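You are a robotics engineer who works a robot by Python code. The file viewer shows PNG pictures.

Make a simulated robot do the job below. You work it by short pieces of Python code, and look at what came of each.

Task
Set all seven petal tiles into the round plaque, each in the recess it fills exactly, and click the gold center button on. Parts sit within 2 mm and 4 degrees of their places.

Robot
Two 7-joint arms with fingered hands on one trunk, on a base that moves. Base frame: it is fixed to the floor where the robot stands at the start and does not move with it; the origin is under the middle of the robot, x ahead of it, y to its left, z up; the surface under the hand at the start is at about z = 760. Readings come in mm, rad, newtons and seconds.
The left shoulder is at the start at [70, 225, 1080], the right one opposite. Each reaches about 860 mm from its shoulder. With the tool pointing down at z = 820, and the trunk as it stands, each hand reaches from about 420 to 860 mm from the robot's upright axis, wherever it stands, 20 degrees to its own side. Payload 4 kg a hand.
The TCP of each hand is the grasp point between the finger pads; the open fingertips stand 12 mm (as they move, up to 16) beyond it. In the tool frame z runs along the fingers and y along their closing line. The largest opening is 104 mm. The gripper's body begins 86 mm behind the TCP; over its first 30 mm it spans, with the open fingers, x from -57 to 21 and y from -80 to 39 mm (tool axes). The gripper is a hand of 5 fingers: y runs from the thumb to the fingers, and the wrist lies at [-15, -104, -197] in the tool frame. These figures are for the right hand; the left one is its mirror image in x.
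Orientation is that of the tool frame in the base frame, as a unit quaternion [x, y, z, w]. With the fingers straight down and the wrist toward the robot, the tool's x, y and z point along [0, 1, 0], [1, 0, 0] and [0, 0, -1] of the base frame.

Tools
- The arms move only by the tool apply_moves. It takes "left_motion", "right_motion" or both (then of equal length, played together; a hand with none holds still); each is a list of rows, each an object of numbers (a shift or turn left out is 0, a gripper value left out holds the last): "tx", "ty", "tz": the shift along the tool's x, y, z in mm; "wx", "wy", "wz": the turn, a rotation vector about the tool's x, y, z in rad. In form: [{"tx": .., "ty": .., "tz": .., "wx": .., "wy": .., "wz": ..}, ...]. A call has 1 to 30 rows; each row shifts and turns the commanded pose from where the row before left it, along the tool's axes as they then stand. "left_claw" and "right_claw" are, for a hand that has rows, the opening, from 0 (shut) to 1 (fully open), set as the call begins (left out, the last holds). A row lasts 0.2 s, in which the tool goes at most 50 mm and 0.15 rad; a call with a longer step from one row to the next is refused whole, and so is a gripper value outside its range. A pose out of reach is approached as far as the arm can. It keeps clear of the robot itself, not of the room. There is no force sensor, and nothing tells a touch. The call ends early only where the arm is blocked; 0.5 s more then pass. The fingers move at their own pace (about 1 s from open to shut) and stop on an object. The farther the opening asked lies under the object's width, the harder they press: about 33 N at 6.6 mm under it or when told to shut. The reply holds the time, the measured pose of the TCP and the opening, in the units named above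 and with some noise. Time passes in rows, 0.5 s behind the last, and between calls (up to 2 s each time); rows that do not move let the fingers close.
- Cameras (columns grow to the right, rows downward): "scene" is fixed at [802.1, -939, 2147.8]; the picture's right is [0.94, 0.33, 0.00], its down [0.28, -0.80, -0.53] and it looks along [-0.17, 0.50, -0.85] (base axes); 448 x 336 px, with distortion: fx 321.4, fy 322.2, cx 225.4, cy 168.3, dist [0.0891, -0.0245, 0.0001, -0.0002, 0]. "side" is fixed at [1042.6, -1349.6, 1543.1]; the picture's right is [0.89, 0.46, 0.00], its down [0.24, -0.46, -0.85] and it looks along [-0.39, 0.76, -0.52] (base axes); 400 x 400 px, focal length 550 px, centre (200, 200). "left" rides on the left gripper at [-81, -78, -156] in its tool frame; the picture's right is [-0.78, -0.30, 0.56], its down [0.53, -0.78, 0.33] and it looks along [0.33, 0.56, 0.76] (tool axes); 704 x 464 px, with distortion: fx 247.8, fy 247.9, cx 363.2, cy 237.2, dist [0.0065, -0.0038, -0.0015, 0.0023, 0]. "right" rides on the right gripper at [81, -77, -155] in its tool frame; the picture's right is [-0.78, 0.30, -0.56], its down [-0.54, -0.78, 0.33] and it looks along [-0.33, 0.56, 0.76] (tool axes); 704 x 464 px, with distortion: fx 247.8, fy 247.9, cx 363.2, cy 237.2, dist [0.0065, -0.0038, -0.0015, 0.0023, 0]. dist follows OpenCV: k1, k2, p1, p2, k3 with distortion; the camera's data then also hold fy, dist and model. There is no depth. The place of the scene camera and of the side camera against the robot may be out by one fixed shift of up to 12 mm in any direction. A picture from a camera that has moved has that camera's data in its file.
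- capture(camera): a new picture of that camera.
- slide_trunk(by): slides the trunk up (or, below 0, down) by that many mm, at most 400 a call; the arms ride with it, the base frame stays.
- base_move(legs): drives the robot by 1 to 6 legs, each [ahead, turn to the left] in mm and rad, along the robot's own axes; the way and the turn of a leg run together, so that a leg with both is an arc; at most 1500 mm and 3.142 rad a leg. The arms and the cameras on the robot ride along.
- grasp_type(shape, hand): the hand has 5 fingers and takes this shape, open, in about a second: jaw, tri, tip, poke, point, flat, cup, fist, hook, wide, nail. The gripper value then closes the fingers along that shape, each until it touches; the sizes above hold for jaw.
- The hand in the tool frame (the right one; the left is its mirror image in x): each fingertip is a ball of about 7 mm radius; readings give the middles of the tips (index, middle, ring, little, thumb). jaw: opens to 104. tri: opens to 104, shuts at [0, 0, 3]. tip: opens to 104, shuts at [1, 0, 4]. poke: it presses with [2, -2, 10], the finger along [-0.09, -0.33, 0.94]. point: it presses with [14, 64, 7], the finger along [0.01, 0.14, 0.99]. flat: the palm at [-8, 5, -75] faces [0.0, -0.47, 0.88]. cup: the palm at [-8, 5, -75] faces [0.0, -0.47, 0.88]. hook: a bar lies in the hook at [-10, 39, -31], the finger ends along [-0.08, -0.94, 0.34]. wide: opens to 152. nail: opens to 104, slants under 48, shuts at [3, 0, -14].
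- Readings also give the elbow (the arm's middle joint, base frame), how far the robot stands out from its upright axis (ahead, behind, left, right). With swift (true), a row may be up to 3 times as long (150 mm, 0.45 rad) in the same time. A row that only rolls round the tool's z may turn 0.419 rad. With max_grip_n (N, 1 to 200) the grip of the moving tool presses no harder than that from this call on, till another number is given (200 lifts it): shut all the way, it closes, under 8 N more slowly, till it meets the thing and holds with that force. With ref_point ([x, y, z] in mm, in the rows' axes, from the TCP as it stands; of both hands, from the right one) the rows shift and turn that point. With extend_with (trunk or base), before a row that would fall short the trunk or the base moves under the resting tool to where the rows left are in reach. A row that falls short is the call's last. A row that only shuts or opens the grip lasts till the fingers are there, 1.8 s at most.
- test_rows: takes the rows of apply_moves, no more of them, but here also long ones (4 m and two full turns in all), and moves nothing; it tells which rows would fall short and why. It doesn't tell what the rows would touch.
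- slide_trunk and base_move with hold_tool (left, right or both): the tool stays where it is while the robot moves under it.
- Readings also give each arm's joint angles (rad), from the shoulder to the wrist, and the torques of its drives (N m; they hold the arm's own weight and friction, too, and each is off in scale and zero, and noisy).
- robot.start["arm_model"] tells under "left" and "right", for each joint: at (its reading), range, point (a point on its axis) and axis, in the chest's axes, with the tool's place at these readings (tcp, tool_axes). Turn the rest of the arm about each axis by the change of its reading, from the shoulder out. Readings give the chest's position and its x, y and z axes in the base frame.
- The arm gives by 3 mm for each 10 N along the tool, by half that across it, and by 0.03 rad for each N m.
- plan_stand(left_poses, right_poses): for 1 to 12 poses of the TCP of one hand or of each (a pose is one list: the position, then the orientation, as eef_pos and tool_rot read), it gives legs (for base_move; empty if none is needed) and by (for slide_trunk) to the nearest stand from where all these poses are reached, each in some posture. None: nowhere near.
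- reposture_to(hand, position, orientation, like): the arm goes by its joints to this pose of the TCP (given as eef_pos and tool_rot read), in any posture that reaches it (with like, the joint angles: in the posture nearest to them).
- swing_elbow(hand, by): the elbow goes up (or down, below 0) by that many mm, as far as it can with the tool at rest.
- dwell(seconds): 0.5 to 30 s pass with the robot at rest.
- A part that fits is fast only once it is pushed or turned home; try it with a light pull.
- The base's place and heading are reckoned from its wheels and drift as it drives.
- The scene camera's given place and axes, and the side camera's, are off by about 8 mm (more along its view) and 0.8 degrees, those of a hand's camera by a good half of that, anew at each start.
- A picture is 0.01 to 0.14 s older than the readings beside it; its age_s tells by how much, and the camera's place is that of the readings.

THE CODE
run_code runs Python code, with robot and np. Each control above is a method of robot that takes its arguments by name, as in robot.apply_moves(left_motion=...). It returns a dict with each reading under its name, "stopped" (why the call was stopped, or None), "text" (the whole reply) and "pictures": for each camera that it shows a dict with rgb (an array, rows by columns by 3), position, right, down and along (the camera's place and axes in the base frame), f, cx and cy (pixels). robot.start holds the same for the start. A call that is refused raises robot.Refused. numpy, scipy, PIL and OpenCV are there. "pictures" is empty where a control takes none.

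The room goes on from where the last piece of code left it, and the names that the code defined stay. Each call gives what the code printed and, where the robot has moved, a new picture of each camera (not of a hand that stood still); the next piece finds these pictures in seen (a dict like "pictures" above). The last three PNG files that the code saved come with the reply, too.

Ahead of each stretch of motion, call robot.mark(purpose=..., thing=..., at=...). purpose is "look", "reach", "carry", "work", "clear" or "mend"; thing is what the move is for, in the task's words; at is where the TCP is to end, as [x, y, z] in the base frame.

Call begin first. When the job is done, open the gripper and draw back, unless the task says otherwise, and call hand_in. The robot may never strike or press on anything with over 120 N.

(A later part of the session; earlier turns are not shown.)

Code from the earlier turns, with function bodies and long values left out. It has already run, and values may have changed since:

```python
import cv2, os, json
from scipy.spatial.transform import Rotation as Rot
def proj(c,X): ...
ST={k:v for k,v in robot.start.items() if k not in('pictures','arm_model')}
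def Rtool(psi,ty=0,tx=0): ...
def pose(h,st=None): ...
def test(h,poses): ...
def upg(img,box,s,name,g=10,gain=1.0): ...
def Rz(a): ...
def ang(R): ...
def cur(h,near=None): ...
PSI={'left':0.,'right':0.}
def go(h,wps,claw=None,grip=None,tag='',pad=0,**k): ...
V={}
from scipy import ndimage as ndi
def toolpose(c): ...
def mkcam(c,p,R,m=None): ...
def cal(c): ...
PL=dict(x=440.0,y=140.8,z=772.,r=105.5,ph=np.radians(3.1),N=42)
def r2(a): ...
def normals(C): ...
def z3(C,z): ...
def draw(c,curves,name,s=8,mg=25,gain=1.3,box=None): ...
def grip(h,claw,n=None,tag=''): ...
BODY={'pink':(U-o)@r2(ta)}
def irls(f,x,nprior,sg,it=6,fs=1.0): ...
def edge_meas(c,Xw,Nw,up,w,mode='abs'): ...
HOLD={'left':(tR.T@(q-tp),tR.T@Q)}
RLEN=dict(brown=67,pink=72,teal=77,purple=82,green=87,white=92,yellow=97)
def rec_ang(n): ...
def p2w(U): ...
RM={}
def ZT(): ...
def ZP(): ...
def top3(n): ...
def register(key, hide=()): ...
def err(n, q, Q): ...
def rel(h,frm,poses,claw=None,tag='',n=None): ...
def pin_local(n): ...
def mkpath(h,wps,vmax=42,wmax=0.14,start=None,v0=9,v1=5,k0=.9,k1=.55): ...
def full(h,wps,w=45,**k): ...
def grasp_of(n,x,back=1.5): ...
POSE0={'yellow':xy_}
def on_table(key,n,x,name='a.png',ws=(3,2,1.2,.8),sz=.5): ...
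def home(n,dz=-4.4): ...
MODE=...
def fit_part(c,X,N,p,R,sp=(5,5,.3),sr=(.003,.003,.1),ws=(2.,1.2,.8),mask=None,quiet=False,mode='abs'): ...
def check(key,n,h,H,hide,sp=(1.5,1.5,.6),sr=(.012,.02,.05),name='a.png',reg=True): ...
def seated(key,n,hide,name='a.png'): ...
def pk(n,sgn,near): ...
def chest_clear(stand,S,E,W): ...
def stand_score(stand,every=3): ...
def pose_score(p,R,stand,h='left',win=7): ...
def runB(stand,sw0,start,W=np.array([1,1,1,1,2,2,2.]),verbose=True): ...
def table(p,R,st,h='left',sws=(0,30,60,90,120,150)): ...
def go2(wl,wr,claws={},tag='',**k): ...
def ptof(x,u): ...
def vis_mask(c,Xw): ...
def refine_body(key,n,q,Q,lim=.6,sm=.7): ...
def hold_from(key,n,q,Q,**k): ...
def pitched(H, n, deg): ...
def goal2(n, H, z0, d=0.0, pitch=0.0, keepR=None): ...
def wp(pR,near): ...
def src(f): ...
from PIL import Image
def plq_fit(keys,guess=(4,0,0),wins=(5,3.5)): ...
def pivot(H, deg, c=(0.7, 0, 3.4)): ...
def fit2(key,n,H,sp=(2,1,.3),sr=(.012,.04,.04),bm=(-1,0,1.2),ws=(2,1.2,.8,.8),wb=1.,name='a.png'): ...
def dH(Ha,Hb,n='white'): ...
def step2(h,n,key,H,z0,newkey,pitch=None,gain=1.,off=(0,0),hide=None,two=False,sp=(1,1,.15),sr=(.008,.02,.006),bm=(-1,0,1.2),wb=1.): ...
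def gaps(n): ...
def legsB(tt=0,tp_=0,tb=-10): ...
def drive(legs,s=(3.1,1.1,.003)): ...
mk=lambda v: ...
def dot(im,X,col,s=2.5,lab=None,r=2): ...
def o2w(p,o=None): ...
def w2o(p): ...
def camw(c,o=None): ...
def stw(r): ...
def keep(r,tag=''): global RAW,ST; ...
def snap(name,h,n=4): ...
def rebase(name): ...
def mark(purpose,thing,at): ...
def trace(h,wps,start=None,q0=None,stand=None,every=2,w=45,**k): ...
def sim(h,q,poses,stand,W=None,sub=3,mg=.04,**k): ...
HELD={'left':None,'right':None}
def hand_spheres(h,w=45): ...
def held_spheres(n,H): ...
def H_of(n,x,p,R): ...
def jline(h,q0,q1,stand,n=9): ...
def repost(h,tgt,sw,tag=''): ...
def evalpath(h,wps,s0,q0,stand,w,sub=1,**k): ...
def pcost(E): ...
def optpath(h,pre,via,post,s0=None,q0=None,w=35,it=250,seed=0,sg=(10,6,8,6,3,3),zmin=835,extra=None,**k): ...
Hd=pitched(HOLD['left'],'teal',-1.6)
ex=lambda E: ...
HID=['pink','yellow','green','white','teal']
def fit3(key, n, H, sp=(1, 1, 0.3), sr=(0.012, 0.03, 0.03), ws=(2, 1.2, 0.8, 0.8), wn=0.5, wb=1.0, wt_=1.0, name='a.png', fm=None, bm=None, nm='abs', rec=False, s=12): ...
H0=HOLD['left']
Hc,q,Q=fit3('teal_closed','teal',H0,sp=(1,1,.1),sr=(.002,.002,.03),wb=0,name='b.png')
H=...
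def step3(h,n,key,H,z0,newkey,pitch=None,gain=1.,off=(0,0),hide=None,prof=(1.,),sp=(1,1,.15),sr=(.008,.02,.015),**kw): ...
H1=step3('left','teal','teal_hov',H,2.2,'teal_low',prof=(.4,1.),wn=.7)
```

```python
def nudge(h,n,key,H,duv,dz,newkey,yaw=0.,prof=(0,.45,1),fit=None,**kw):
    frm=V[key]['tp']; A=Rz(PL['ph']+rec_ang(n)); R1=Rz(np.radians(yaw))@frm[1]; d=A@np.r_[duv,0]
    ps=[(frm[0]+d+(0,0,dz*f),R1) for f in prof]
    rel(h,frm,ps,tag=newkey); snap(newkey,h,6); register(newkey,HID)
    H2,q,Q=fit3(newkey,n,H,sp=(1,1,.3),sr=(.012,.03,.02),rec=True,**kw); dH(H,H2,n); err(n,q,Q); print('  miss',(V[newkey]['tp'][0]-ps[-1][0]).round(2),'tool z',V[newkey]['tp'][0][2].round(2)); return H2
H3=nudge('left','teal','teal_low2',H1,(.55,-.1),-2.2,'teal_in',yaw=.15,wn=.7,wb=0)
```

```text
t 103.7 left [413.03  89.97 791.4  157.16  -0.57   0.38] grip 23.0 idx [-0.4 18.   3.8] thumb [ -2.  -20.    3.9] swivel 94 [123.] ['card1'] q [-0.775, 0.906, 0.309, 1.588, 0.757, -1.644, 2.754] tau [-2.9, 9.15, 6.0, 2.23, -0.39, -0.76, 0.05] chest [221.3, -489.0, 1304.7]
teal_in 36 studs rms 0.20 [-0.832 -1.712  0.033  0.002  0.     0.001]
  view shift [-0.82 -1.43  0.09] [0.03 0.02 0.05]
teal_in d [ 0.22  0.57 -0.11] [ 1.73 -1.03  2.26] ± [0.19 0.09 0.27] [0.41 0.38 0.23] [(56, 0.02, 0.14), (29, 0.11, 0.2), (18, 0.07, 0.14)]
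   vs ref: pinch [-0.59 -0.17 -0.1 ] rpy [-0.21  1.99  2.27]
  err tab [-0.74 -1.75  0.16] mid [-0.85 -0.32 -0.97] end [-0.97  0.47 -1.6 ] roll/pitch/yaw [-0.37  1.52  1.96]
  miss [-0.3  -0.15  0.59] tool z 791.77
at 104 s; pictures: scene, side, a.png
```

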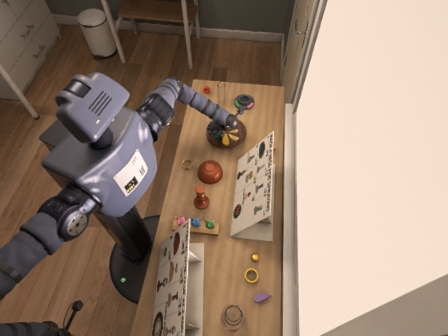

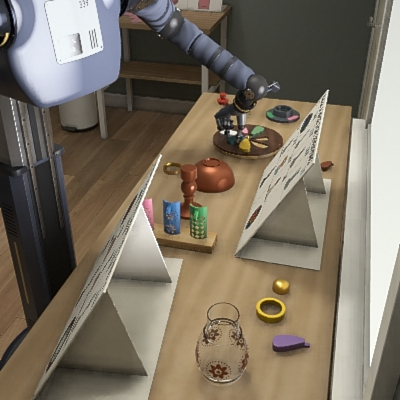

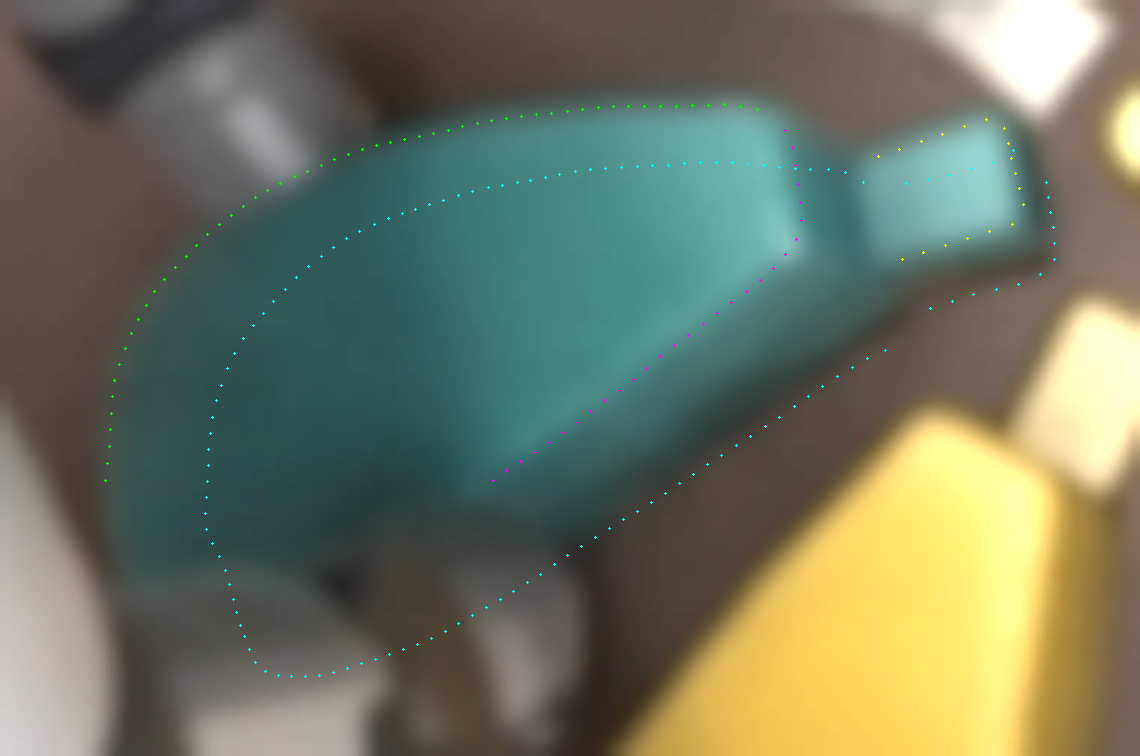

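```python
for k,c in V.items():
    if c.get('hand') and any(t in k for t in ('pink_','yel_','grn_','wht_','teal_')) and 'tp' in c:
        F=np.array(c['st'][c['hand']+'_fingertips']); print(k.ljust(11),c['tp'][0].round(1),np.round(ang(c['tp'][1]),1),F[0],F[4],c['st'][c['hand']+'_grip_width'])
ims=[upg(V[k]['rgb'],(330,245,440,345),8,None,g=0,gain=2.2) for k in ('teal_low2','teal_in')]
Image.fromarray(np.hstack(ims)).save('b.png')
tp,tR=V['teal_in']['tp']; th=tp+tR@np.array(ST['left_fingertips'][4]); P=BODY['yellow']@r2(PL['ph']+rec_ang('yellow')).T+(PL['x'],PL['y']); print(th,np.linalg.norm(P-th[:2],axis=1).min(),ZP())
```

```text
pink_pre    [242.4 297.4 849.7] [-70.    0.3  -0.3] [-0.6 31.2  3.7] [  0.6 -31.7   3.1] 46.8
pink_at     [235.9 305.7 774.7] [-72.1  -0.3   0.1] [ 0.1 27.7  3.5] [  0.  -27.9   3.1] 42.5
pink_hov    [398.5 173.3 796.8] [54.7 -0.2  0.3] [ 0.5 16.9  3.5] [  1.6 -19.8   2.3] 24.3
pink_low    [396.6 176.9 790.4] [54.2 -1.1 -0.2] [ 0.5 16.9  3.5] [  1.6 -19.8   2.3] 24.3
pink_in     [397.4 177.8 790.2] [53.7 -1.2 -0.3] [ 0.5 16.9  3.5] [  1.6 -19.8   2.3] 24.3
pink_in2    [397.5 177.8 790.2] [53.7 -1.2 -0.3] [ 0.5 16.9  3.5] [  1.6 -19.8   2.3] 24.3
pink_up     [397.6 177.9 790.6] [53.7 -1.1 -0.1] [ 0.5 16.9  3.5] [  1.6 -19.8   2.3] 24.3
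pink_sh     [396.9 176.4 791.7] [53.7 -1.  -0.2] [ 0.5 16.9  3.5] [ -0.3 -18.8   2.3] 24.4
pink_in3    [397.2 176.2 790.2] [53.7 -1.3 -0.3] [ 0.5 16.9  3.5] [ -0.9 -19.6   2.8] 23.7
pink_up2    [396.8 175.4 791.9] [53.7 -1.1 -0.1] [ 0.7 16.8  3.9] [ -0.9 -19.6   2.8] 22.9
pink_low2   [396.7 177.4 790.8] [52.9 -1.  -0.2] [ 0.7 16.8  3.9] [ -0.5 -18.6   3.1] 22.9
pink_in4    [396.3 176.6 790.5] [52.8 -1.1 -0.2] [-0.1 18.4  3.8] [ -0.5 -18.6   3.1] 22.9
pink_rel    [396.5 176.4 790.1] [52.9 -1.1 -0.2] [-0.4 25.   3.8] [  0.8 -24.2   3.6] 36.2
yel_hov     [449.5  64.6 796.3] [-153.8   -0.2   -0.5] [ 0.1 20.   4.5] [ -1.5 -24.3   2.6] 29.5
yel_low     [450.6  65.2 793.9] [-154.9   -1.4   -0.5] [ 0.1 20.   4.5] [ -1.5 -24.3   2.6] 29.5
yel_low2    [449.7  64.9 792.5] [-154.7   -1.6   -0.5] [ 0.1 20.   4.5] [ -0.7 -23.5   3.7] 29.4
yel_in      [450.3  66.3 790.2] [-154.6   -1.6   -0.5] [ 0.1 20.   4.5] [ -0.7 -23.5   3.7] 29.5
yel_rel     [450.2  65.8 790.3] [-154.6   -1.6   -0.4] [-0.6 29.7  4. ] [ -0.1 -29.3   3.5] 44.3
grn_at      [340.2 428.  775.4] [-146.3    9.9   -0.4] [-0.5 31.1  3.8] [  0.5 -31.8   2.9] 47.7
grn_closed  [340.4 428.1 775. ] [-146.3    9.9   -0.4] [-0.7 19.4  4.2] [ -0.4 -21.1   2.5] 25.1
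grn_hov     [445.  199.3 798.8] [ 1.6  9.9 -0.8] [-0.1 17.2  4.3] [ -0.4 -21.1   2.5] 26.1
grn_low     [446.7 198.2 793.3] [ 0.6  8.3 -0.8] [-0.1 17.2  4.3] [ -0.4 -21.1   2.5] 25.8
grn_in      [446.  198.3 790.9] [ 0.6  8.3 -0.8] [ 0.  18.3  4. ] [ -0.4 -21.1   2.5] 25.8
grn_in2     [445.6 198.1 790.7] [ 0.6  8.3 -0.8] [ 0.  18.3  4. ] [ -0.4 -21.1   2.5] 25.8
grn_rel     [445.8 198.3 791. ] [ 0.6  8.3 -0.7] [-0.6 27.   3.5] [  0.1 -30.3   3.4] 40.6
wht_pre     [ 349.9 -337.8  826.2] [131.8  -0.3  -0. ] [ 0.  31.3  4. ] [  0.3 -32.2   3.2] 48.4
wht_closed  [ 347.3 -336.9  774.3] [132.3   0.4  -0.3] [ 1.4 20.   3.6] [ -0.1 -21.9   3.3] 28.6
wht_hov     [351.7 131.8 796.5] [104.2   1.6  -0.5] [ 1.4 20.   3.6] [ -0.1 -21.9   3.3] 28.6
wht_sl      [364.  133.8 794.1] [103.8   1.8  -0.6] [ 1.2 21.3  3.9] [  2.1 -21.2   2.8] 28.7
wht_up      [370.5 131.9 795.2] [104.7  -2.1  -0. ] [ 1.2 21.3  3.9] [  2.1 -21.2   2.8] 28.8
wht_up2     [380.9 128.8 799.3] [105.5  -5.1  -1.2] [ 0.  19.8  4.2] [  0.2 -22.3   3.4] 27.4
wht_low     [375.2 129.1 795.1] [105.6  -4.7   0.3] [ 0.  19.8  4.2] [  0.2 -22.3   3.4] 27.4
wht_low2    [375.9 130.7 793.6] [105.1  -4.6   0.3] [ 0.  19.8  4.2] [  0.2 -22.3   3.4] 27.4
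wht_in      [375.8 130.2 791.4] [105.1  -4.7   0.4] [ 0.  19.8  4.2] [ -1.  -21.7   3.1] 27.3
wht_rel     [376.6 129.9 791.6] [105.1  -4.7   0.3] [-0.3 27.8  4.7] [  0.2 -28.6   3.2] 41.5
teal_hov    [414.7  86.6 801.4] [158.8  -0.5   0.2] [-0.4 18.   3.8] [ -0.4 -20.6   3.1] 23.0
teal_low    [410.7  89.6 794.9] [157.8  -0.5   0.3] [-0.4 18.   3.8] [ -0.4 -20.6   3.1] 23.0
teal_low2   [412.9  89.5 793.4] [157.3  -0.6   0.3] [-0.4 18.   3.8] [ -0.4 -20.6   3.1] 23.0
teal_in     [412.2  89.  791.8] [157.2  -0.6   0.4] [-0.4 18.   3.8] [ -2.  -20.    3.9] 23.0
[431.458  83.152 788.016] 13.718938301831539 777.1178264147275
at 104 s; pictures: b.png
```

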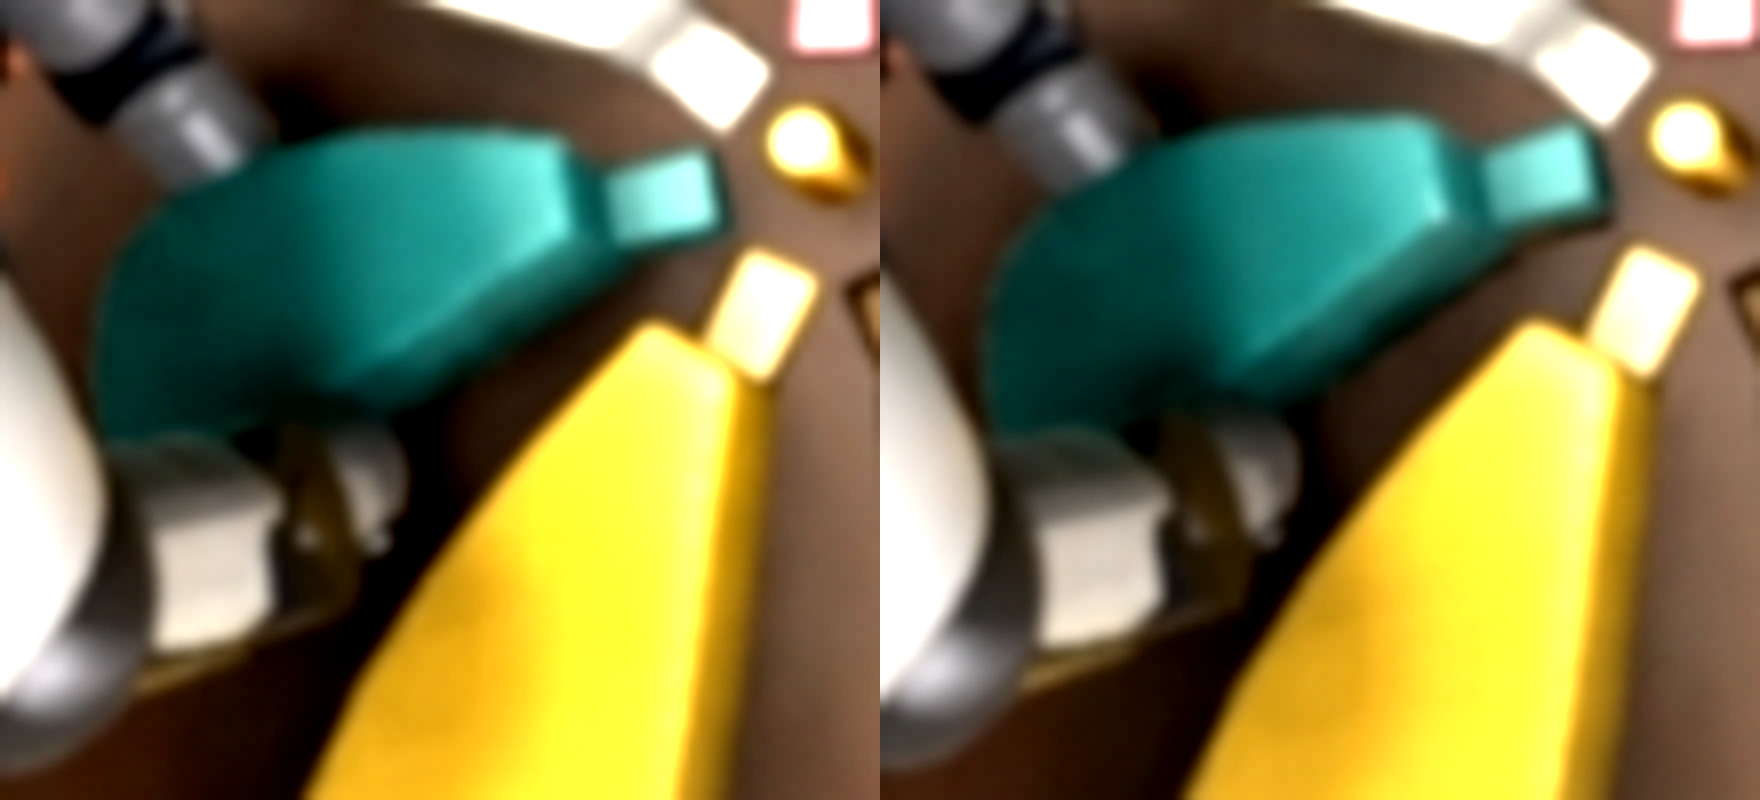

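```python
H4=nudge('left','teal','teal_in',H3,(.1,.25),-.2,'teal_in2',yaw=-1.9,prof=(1,),wn=.7,wb=0)
```

```text
t 104.1 left [412.53  89.97 789.9  156.08  -0.64   0.28] grip 22.6 idx [-0.4 18.   3.8] thumb [ -0.9 -19.3   3.2] swivel 95 [123.] ['card1'] q [-0.78, 0.908, 0.304, 1.592, 0.75, -1.635, 2.745] tau [-2.01, 9.58, 5.52, 2.41, -0.39, -0.61, 0.05] chest [221.2, -489.0, 1304.7]
teal_in2 35 studs rms 0.21 [-0.58  -0.571  0.019  0.001  0.001  0.005]
  view shift [-0.48 -0.87  0.14] [0.01 0.04 0.3 ]
teal_in2 d [-0.31 -0.31  0.14] [-0.99  1.04 -1.7 ] ± [0.19 0.09 0.27] [0.41 0.37 0.23] [(55, 0.09, 0.2), (29, 0.09, 0.11), (18, -0.15, 0.15)]
   vs ref: pinch [ 0.42 -0.07  0.15] rpy [-0.21 -1.4  -1.72]
  err tab [ 0.17 -0.38 -1.97] mid [ 0.19 -0.81 -2.05] end [ 0.22 -1.04 -2.12] roll/pitch/yaw [-0.65  0.09 -0.59]
  miss [-0.74  0.29 -0.94] tool z 790.63
at 104 s; pictures: scene, side, a.png
```

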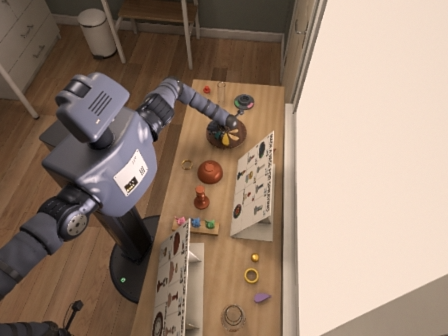

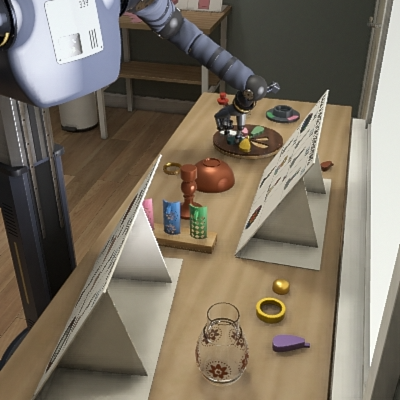

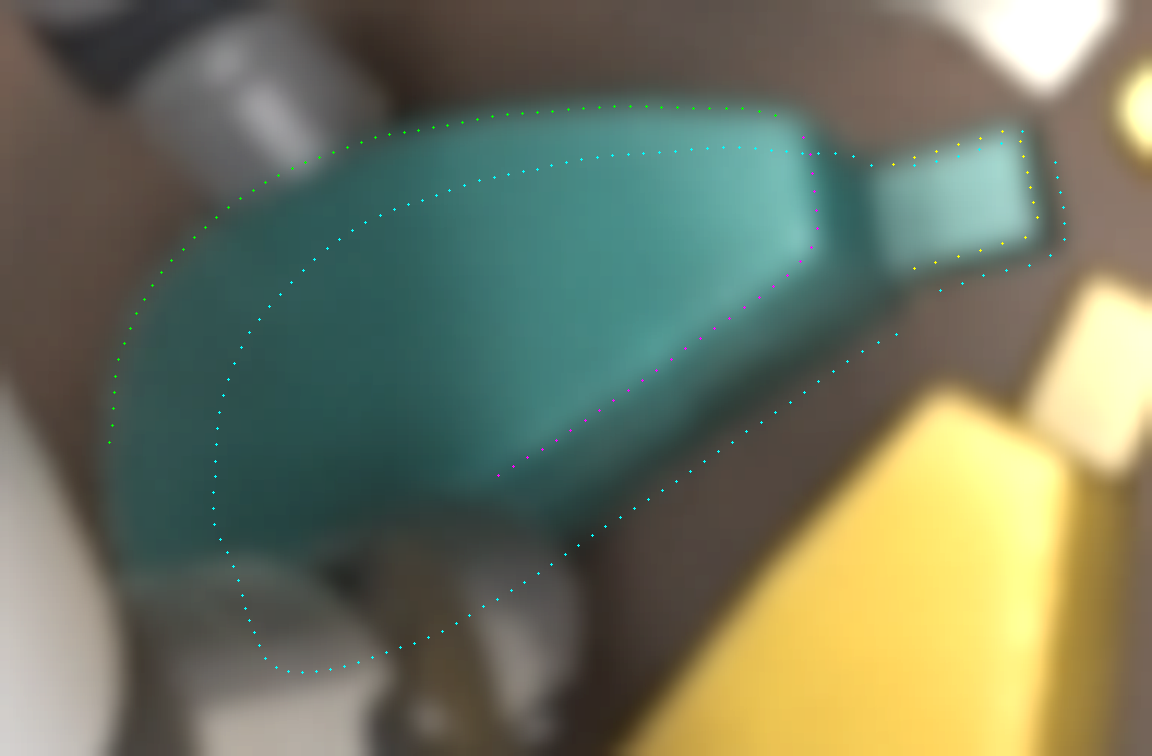

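```python
mark('clear','teal petal tile',pose('left')[0])
grip('left',0.305,tag='teal_rel'); snap('teal_rel','left',6); register('teal_rel',HID)
def seated3(key,n,name='a.png',**kw):
    tp,tR=V[key]['tp']; p,A=home(n); Hs,q,Q=fit3(key,n,(tR.T@(p-tp),tR.T@A),sp=(.6,.6,3),sr=(.06,.05,.015),ws=(2.5,1.5,1,.8),wb=0,rec=True,name=name,**kw); print(n,end=''); err(n,q,Q)
seated3('teal_rel','teal',wn=.7); seated3('teal_rel','yellow',None,wn=.7)
```

```text
t 105.2 left [412.63  90.17 789.8  155.67  -0.58   0.37] grip 31.1 idx [-0.8 21.5  3.5] thumb [ -1.  -23.3   3.2] swivel 95 [124.] ['card1'] q [-0.782, 0.909, 0.302, 1.593, 0.747, -1.634, 2.742] tau [-2.13, 9.14, 5.68, 2.53, -0.36, -0.64, 0.04] chest [221.2, -489.0, 1304.7]
teal_rel 35 studs rms 0.20 [-0.668 -1.334  0.173  0.002 -0.001  0.001]
  view shift [-0.41 -1.02  0.13] [ 0.03 -0.02  0.05]
teal_rel d [-0.46  0.13  0.03] [ 0.57  0.84 -0.83] ± [0.35 0.1  0.52] [0.52 0.46 0.22] [(59, 0.08, 0.14), (32, 0.11, 0.15), (18, -0.24, 0.24)]
teal  err tab [ 0.16  0.02 -4.38] mid [ 0.18 -0.59 -4.38] end [ 0.22 -0.93 -4.41] roll/pitch/yaw [-1.01 -0.05 -0.83]
teal_rel d [-0.44  0.68  0.36] [-0.12  1.2  -0.46] ± [0.08 0.1  0.17] [0.53 0.43 0.27] [(68, 0.03, 0.07), (48, -0.01, 0.17), (18, 0.04, 0.11)]
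yellow  err tab [-0.81  0.   -3.82] mid [-0.8  -0.45 -4.03] end [-0.78 -0.69 -4.18] roll/pitch/yaw [-1.19  0.18 -0.46]
at 105 s; pictures: scene, left, side, a.png
```

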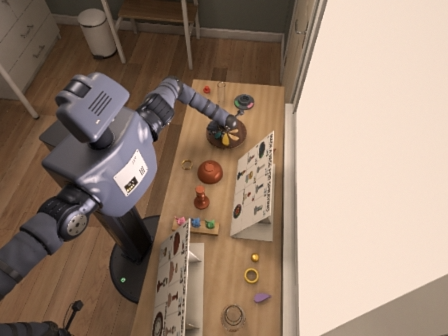

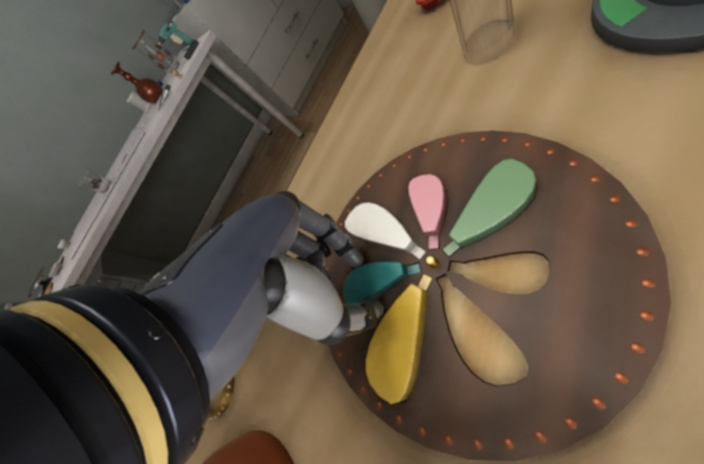

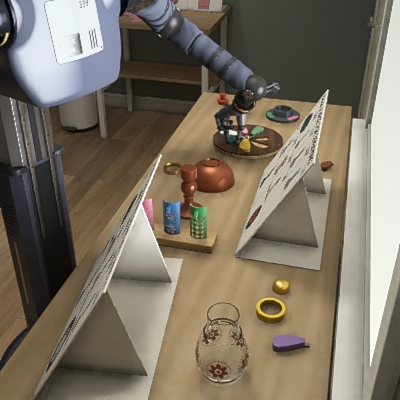

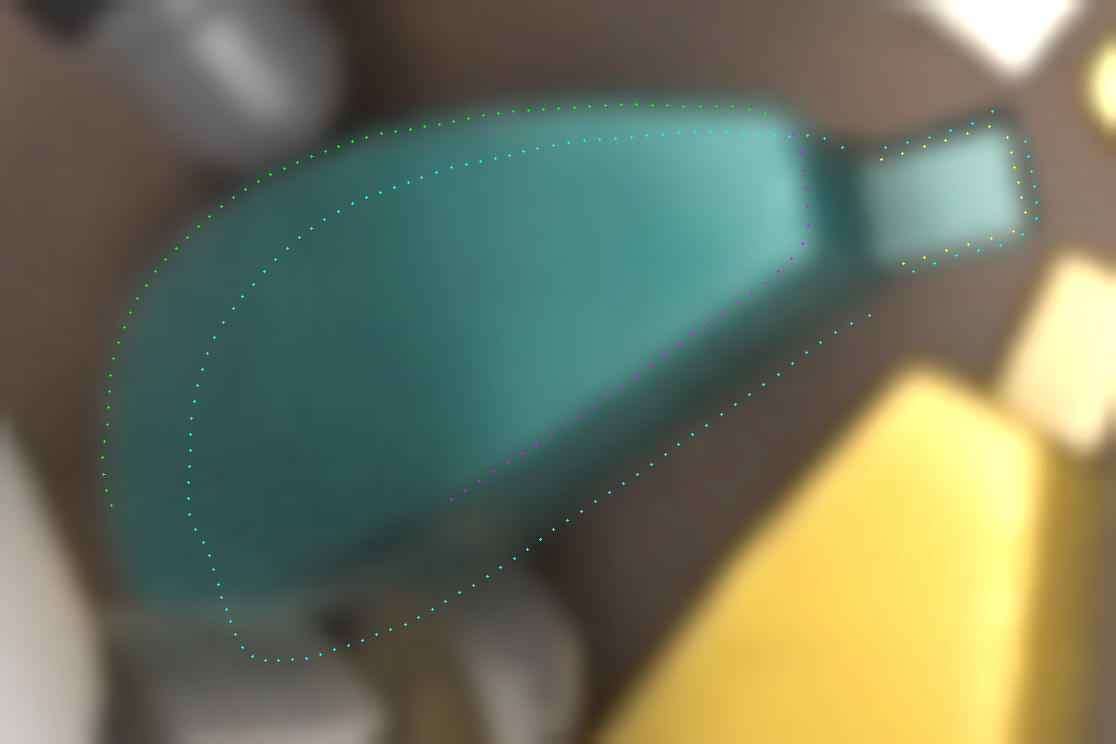

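```python
HELD['left']=None
g,a,r_,b=pk('brown',1,0); g=g+(1,1); s=cur('left',PSI['left']); print(g,a,r_,b)
w3,E=optpath('left',[(s[0],s[1],812,s[3],s[4],s[5])],[(470,125,835,105,-4,0),(590,150,842,40,-10,0)],[(g[0]-6,g[1]+10,826,a+2,-10),(g[0],g[1],812,a,-10)],w=41,it=200,zmin=825)
s3,q3=trace('left',w3,w=41); trace('left',[(*g,776,a,-10)],s3,q3,w=41); print(test('left',mkpath('left',w3)[0][:30])['text'].split('\n')[0])
```

```text
[714.384  86.046] -9.400000000000006 [489.46  157.798] 131.65475537170445
cost 1055 -> 45 rows 25 {'dh': 43, 'ca': 110, 'ch': 179, 'mg': 35} dq 0.23 [[490.0, 92.0, 838.0, 138.0, -9.0, 0.0], [647.0, 122.0, 825.0, 44.0, -19.0, -0.0]]
0 [413.  90. 804. 156.  -1.   0.] (129, 'card1') arm 131 card1 chest 180 sw 94 [-0.82  0.92  0.35  1.64  0.76 -1.66  2.74]
2 [465.  91. 835. 145.  -6.   0.] (115, 'card1') arm 117 card1 chest 187 sw 94 [-0.8   0.99  0.33  1.75  0.66 -1.68  2.75]
4 [512.  94. 838. 129. -11.   0.] (78, 'card1') arm 110 card1 chest 192 sw 96 [-0.76  1.04  0.24  1.78  0.52 -1.57  2.66]
6 [546.  99. 836. 114. -13.   0.] (57, 'card1') arm 113 card1 chest 195 sw 100 [-0.8   1.07  0.21  1.78  0.39 -1.38  2.54]
8 [573. 106. 833.  98. -16.   0.] (50, 'card1') arm 119 card1 chest 198 sw 104 [-0.87  1.1   0.23  1.75  0.3  -1.14  2.41]
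10 [597. 113. 830.  82. -17.   0.] (52, 'card1') arm 126 card1 chest 200 sw 110 [-0.94  1.13  0.26  1.69  0.23 -0.86  2.27]
12 [618. 118. 827.  66. -18.   0.] (58, 'card1') arm 134 card1 chest 204 sw 116 [-0.97  1.17  0.26  1.58  0.21 -0.55  2.13]
14 [639. 122. 825.  50. -19.   0.] (64, 'card1') arm 142 card1 chest 210 sw 122 [-0.94  1.27  0.16  1.43  0.22 -0.23  2.02]
16 [659. 121. 825.  34. -18.   0.] (67, 'card1') arm 146 card1 chest 214 sw 130 [-0.72  1.38 -0.14  1.26  0.2   0.06  1.94]
18 [675. 117. 825.  18. -15.   0.] (66, 'card1') arm 144 card1 chest 214 sw 130 [-0.34  1.39 -0.49  1.12 -0.13  0.28  2.06]
20 [692. 108. 826.   3. -11.   0.] (62, 'card1') arm 135 card1 chest 210 sw 120 [-0.11  1.32 -0.57  0.99 -0.47  0.49  2.07]
22 [709.  96. 826.  -8. -10.   0.] (51, 'wall') arm 123 card1 chest 206 sw 110 [ 0.05  1.25 -0.58  0.88 -0.66  0.65  2.01]
24 [714.  86. 812.  -9. -10.   0.] (44, 'card1') arm 111 card1 chest 202 sw 106 [ 0.11  1.2  -0.59  0.83 -0.72  0.68  1.99]
0 [714.  86. 801.  -9. -10.   0.] (40, 'card1') arm 110 card1 chest 199 sw 104 [ 0.14  1.16 -0.59  0.78 -0.74  0.7   1.97]
2 [714.  86. 781.  -9. -10.   0.] (33, 'card1') arm 105 card1 chest 192 sw 102 [ 0.19  1.09 -0.6   0.67 -0.76  0.73  1.91]
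3 [714.  86. 776.  -9. -10.   0.] (32, 'card1') arm 103 card1 chest 190 sw 100 [ 0.21  1.07 -0.6   0.64 -0.77  0.74  1.89]
every row is in reach
at 105 s; pictures: scene, side
```

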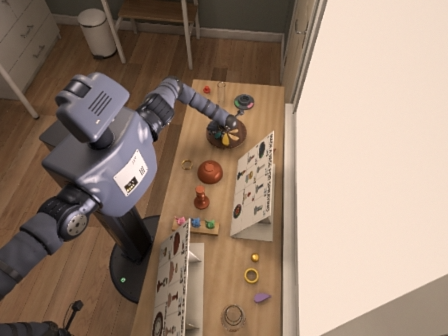

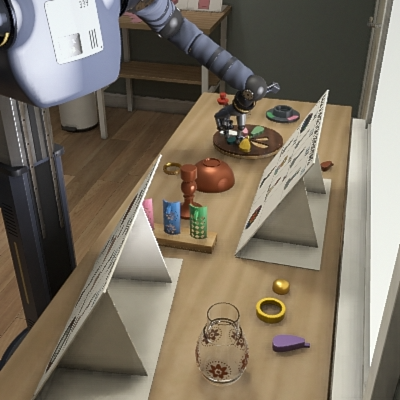

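```python
base=V['teal_rel']; x=POSE0['brown']; Xw=np.r_[x[:2]+1,ZT()]+top3('brown')[0]@Rz(x[2]).T; ims=[]
for w in ((g[0],g[1],776,a,-10),(g[0],g[1],812,a,-10),(g[0]-6,g[1]+10,826,a+2,-10),(g[0]-10,g[1]+18,822,a+6,-11)):
    c=mkcam(base,np.array(w[:3]),Rtool(*w[3:])); im=upg(base['rgb'],(300,220,460,350),4,None,g=0).copy()
    for u in proj(c,Xw): cv2.circle(im,(int((u[0]-299.5)*4),int((u[1]-219.5)*4)),1,(255,0,0),-1)
    ims.append(im)
Image.fromarray(np.vstack([np.hstack(ims[:2]),np.hstack(ims[2:])])).save('a.png')
```

```text
at 105 s; pictures: a.png
```

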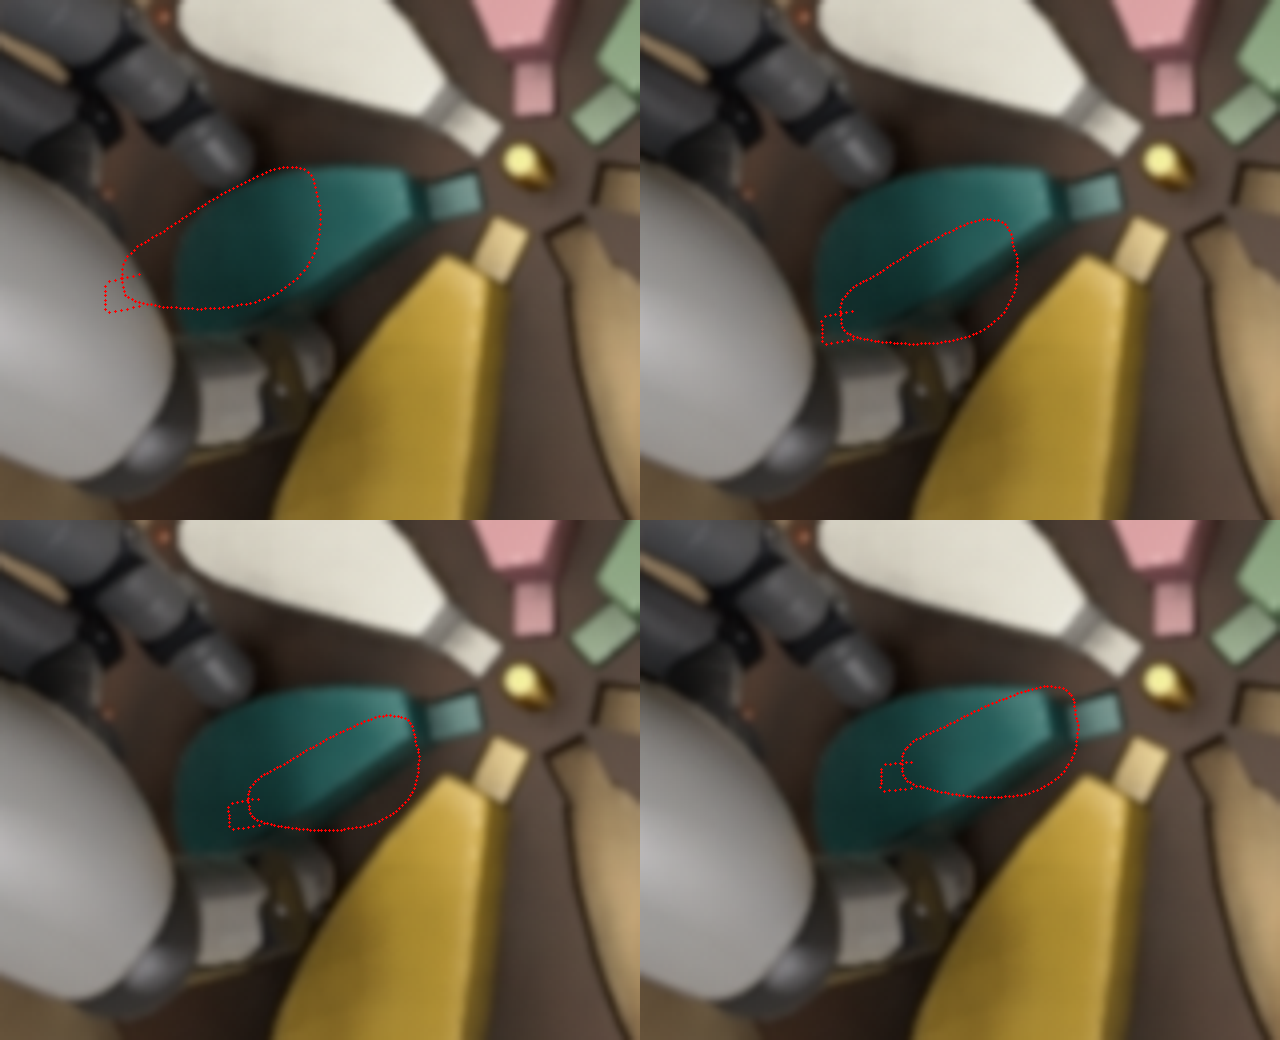

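```python
w3=[(s[0],s[1],818,s[3],s[4],s[5]),(490,95,840,136,-8,0),(645,126,828,44,-17,0),(g[0]-10,g[1]+15,815,a+4,-11)]
ps,out=full('left',w3,w=33,v0=6); print(out[:4].round(1))
mark('reach','brown petal tile',np.r_[g,776])
go('left',w3,tag='brn_pre',v0=6); snap('brn_pre','left',6)
Hx,x=on_table('brn_pre','brown',POSE0['brown']+(1,1,0),ws=(4,3,2,1.2,.8))
```

```text
25 rows; min clearance (51, 'card1') at row 9 | every row is in reach
   arm clearance (112, 'card1', 4) limit margin (np.float64(0.15), 'J1', 13) swivel [94, 98, 112, 132, 112, 112] q [ 0.1   1.24 -0.66  0.83 -0.58  0.65  1.97]
[[412.6  90.2 799.3 155.7  -0.6   0.4]
 [414.2  90.3 821.9 155.3  -0.7   0.4]
 [445.1  91.9 834.4 148.3  -3.9   0.2]
 [474.2  93.7 839.  140.9  -6.7   0. ]]
t 110.5 left [703.23 100.57 814.6   -5.27 -10.81   0.23] grip 31.4 idx [ 0.  22.8  3.6] thumb [  0.3 -23.9   2.9] swivel 120 [127.] ['card1'] q [0.209, 1.281, -0.892, 0.843, -0.4, 0.62, 1.899] tau [5.53, 17.09, 5.38, -0.79, 0.4, 0.05, 0.02] chest [220.8, -488.6, 1303.1]
  fit d [-0.69 -0.04  0.22] [ 0.01 -0.01  0.38] ± [0.23 0.15 0.47] [0.11 0.11 0.71] mad 0.18 n 97 out 0
  pose [732.6 131.3] -113.52 z 760.21 widest in tool [-5.2 11.5 56.8] phi -99.0
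at 111 s; pictures: scene, left, side, a.png
```

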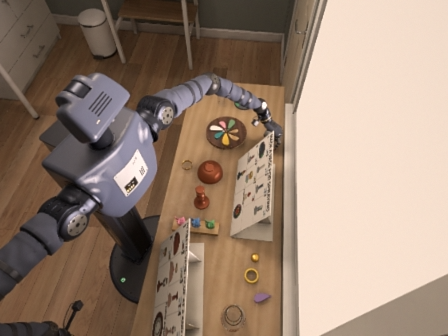

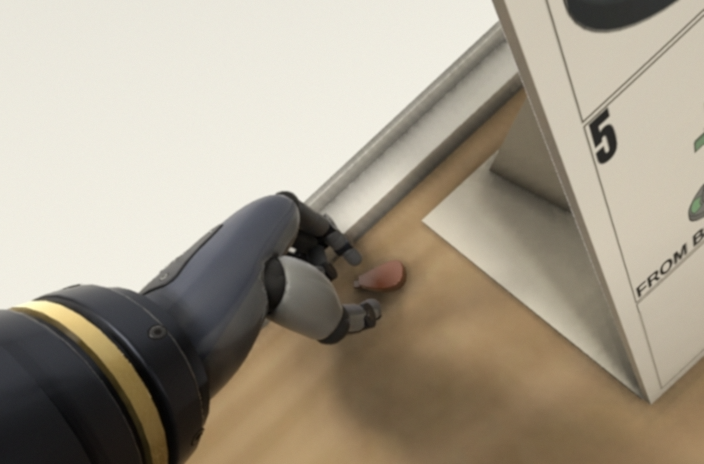

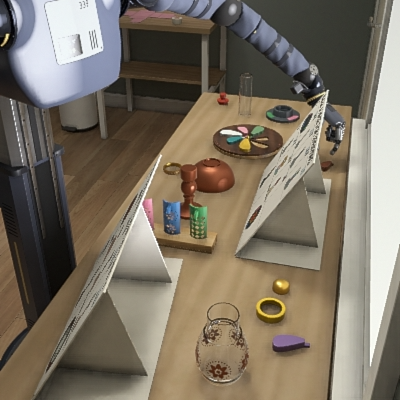

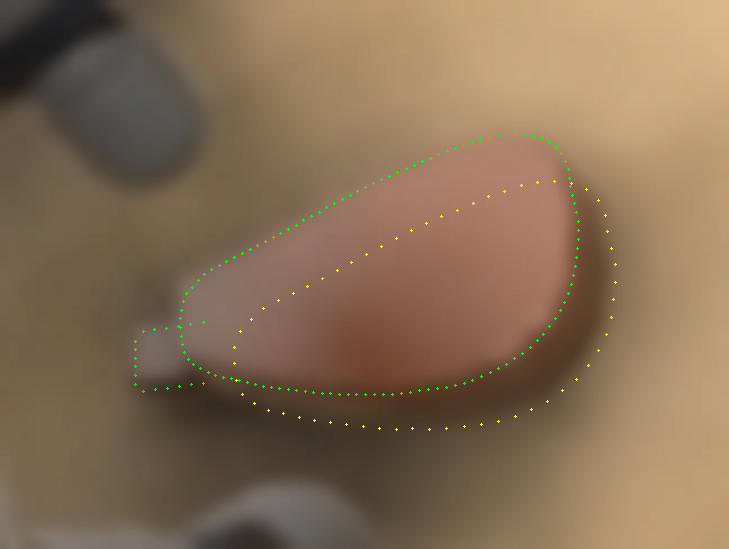

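```python
def table3(key,n,x,sz=.3,**kw):
    tp,tR=V[key].get('tp') or toolpose(V[key]); H,q,Q=fit3(key,n,H_of(n,x,tp,tR),sp=(5,5,sz),sr=(.002,.002,.1),**kw); x=np.r_[q[:2],np.arctan2(Q[1,0],Q[0,0])]
    gp,phi,w=grasp_of(n,x,0); print('  pose',x[:2].round(1),'%.2f'%np.degrees(x[2]),'z %.2f'%q[2],'widest in tool',(tR.T@(np.r_[gp,q[2]]-tp)).round(1),'phi %.1f'%phi); return H,x
FB=np.array([.6,-2.,1.6])
Hx,x=table3('brn_pre','brown',x,fm=FB,wn=1,wb=0,s=16)
f=V['brn_pre']['rgbf'][250:300,345:415]; m=f@FB; Image.fromarray(np.clip((m-m.min())/(m.max()-m.min())*255,0,255).astype(np.uint8)).resize((1120,800),Image.BICUBIC).save('b.png')
```

```text
brn_pre d [ 0.96  0.18 -0.63] [-0.03  0.09 -1.67] ± [0.13 0.09 0.26] [0.11 0.11 0.22] [(56, -0.2, 0.26), (58, -0.23, 0.26), (18, -0.2, 0.32)]
  pose [734.8 130.9] -115.19 z 759.31 widest in tool [-4.8 12.4 57.6] phi -100.7
at 111 s; pictures: a.png, b.png
```

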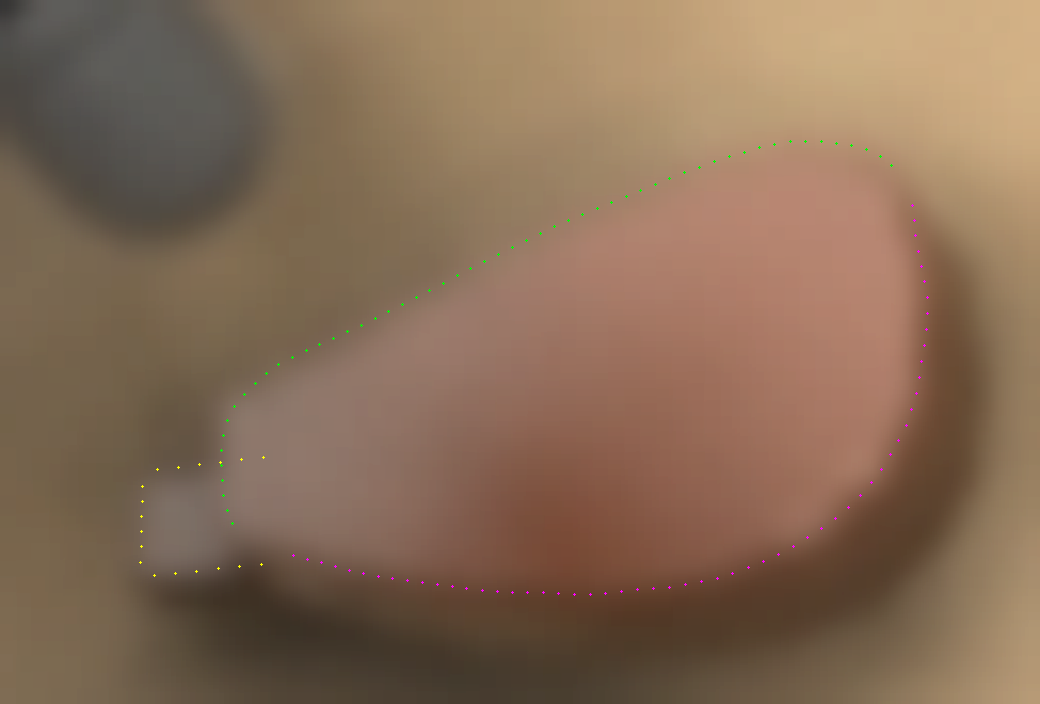

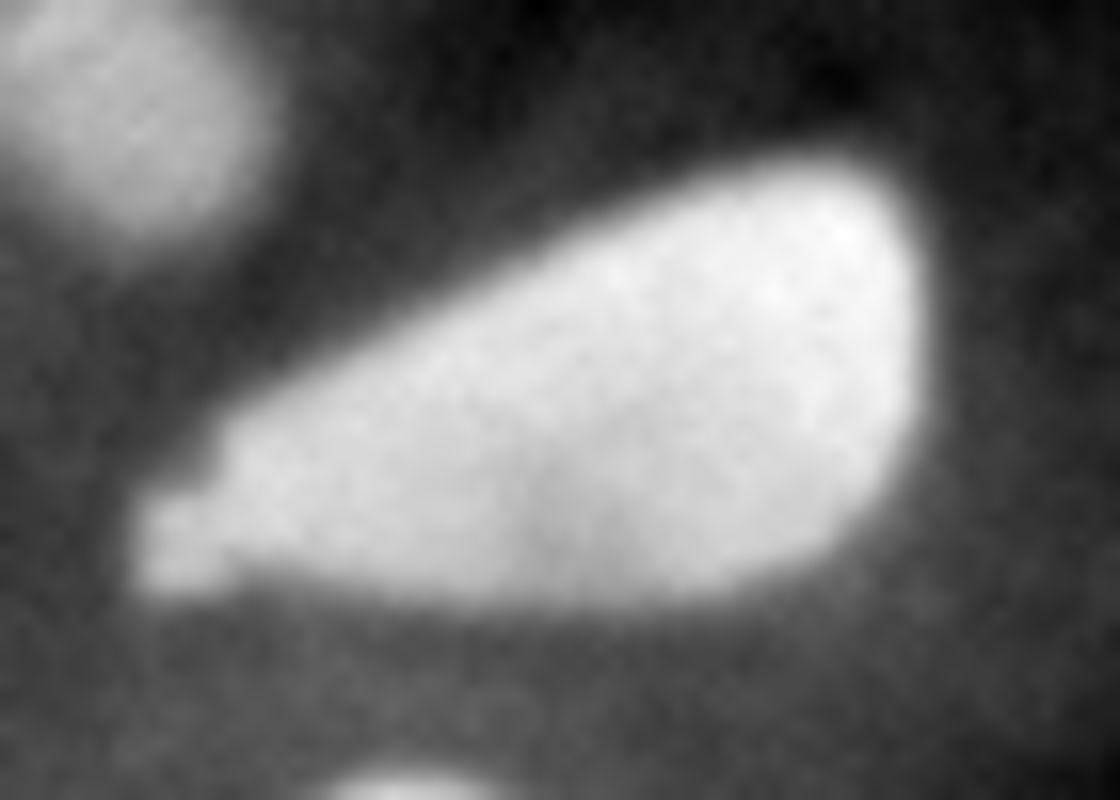

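```python
_vm=vis_mask; EXTRA=[None]
def vis_mask(c,Xw):
    m=_vm(c,Xw)
    if EXTRA[0] is not None and len(EXTRA[0])==len(m): m=m*EXTRA[0]
    return m
def back_mask(n,tab=True):
    X,N=top3(n); t=np.arange(len(X))>=len(BODY[n]); return np.where(t,(X[:,0]<15.5)*tab,X[:,0]>22.3)*1.
MODE['brown']=FB; EXTRA[0]=back_mask('brown')
Hx,x=table3('brn_pre','brown',x,fm=FB,nm=FB,wn=1,wb=0,s=16,name='b.png'); POSE0['brown']=x.copy()
g,a,r_,b=pk('brown',1,0); print(g,a,r_,b)
w4=[(g[0]-1,g[1]+1,797,a,-10),(*g,775.6,a,-10)]
ps,out=full('left',w4,w=41)
go('left',w4,claw=.395,tag='brn_at'); snap('brn_at','left',6)
EXTRA[0]=back_mask('brown',False)*(top3('brown')[0][:,0]>25)
Hx,x=table3('brn_at','brown',x,fm=FB,nm=FB,wn=1,wb=0,s=14); print(toolpose(V['brn_at'])[0])
```

```text
brn_pre d [-0.32  0.19 -0.22] [0.01 0.02 0.24] ± [0.13 0.08 0.27] [0.11 0.11 0.24] [(47, -0.1, 0.14), (58, -0.14, 0.19), (12, 0.07, 0.13)]
  pose [734.3 131.2] -114.94 z 759.77 widest in tool [-4.7 12.1 57.1] phi -100.4
[714.393  86.362] -10.442736362834921 [489.46  157.798] 131.65475537170448
4 rows; min clearance (33, 'card1') at row 3 | every row is in reach
   arm clearance (104, 'card1', 3) limit margin (np.float64(0.59), 'J4', 3) swivel [118, 112] q [ 0.32  1.11 -0.89  0.62 -0.5   0.72  1.79]
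t 111.8 left [716.43  86.27 776.6  -10.55  -9.97  -0.51] grip 38.7 idx [-0.2 27.1  4.5] thumb [  0.3 -28.8   2.7] swivel 111 [104.] ['card1'] q [0.325, 1.108, -0.901, 0.614, -0.487, 0.73, 1.78] tau [5.83, 16.01, 4.57, -0.26, 0.47, -0.03, 0.08] chest [220.9, -488.6, 1303.1]
brn_at d [ 0.83  0.49 -0.15] [ 0.    0.01 -4.55] ± [0.16 0.1  0.29] [0.11 0.11 0.56] [(43, -0.34, 0.45), (54, -0.21, 0.4)]
  pose [738.7 130. ] -119.49 z 759.84 widest in tool [ 0.8 -1.4 16.8] phi -105.0
[716.224  86.371 776.576]
at 112 s; pictures: scene, left, side, b.png, a.png
```

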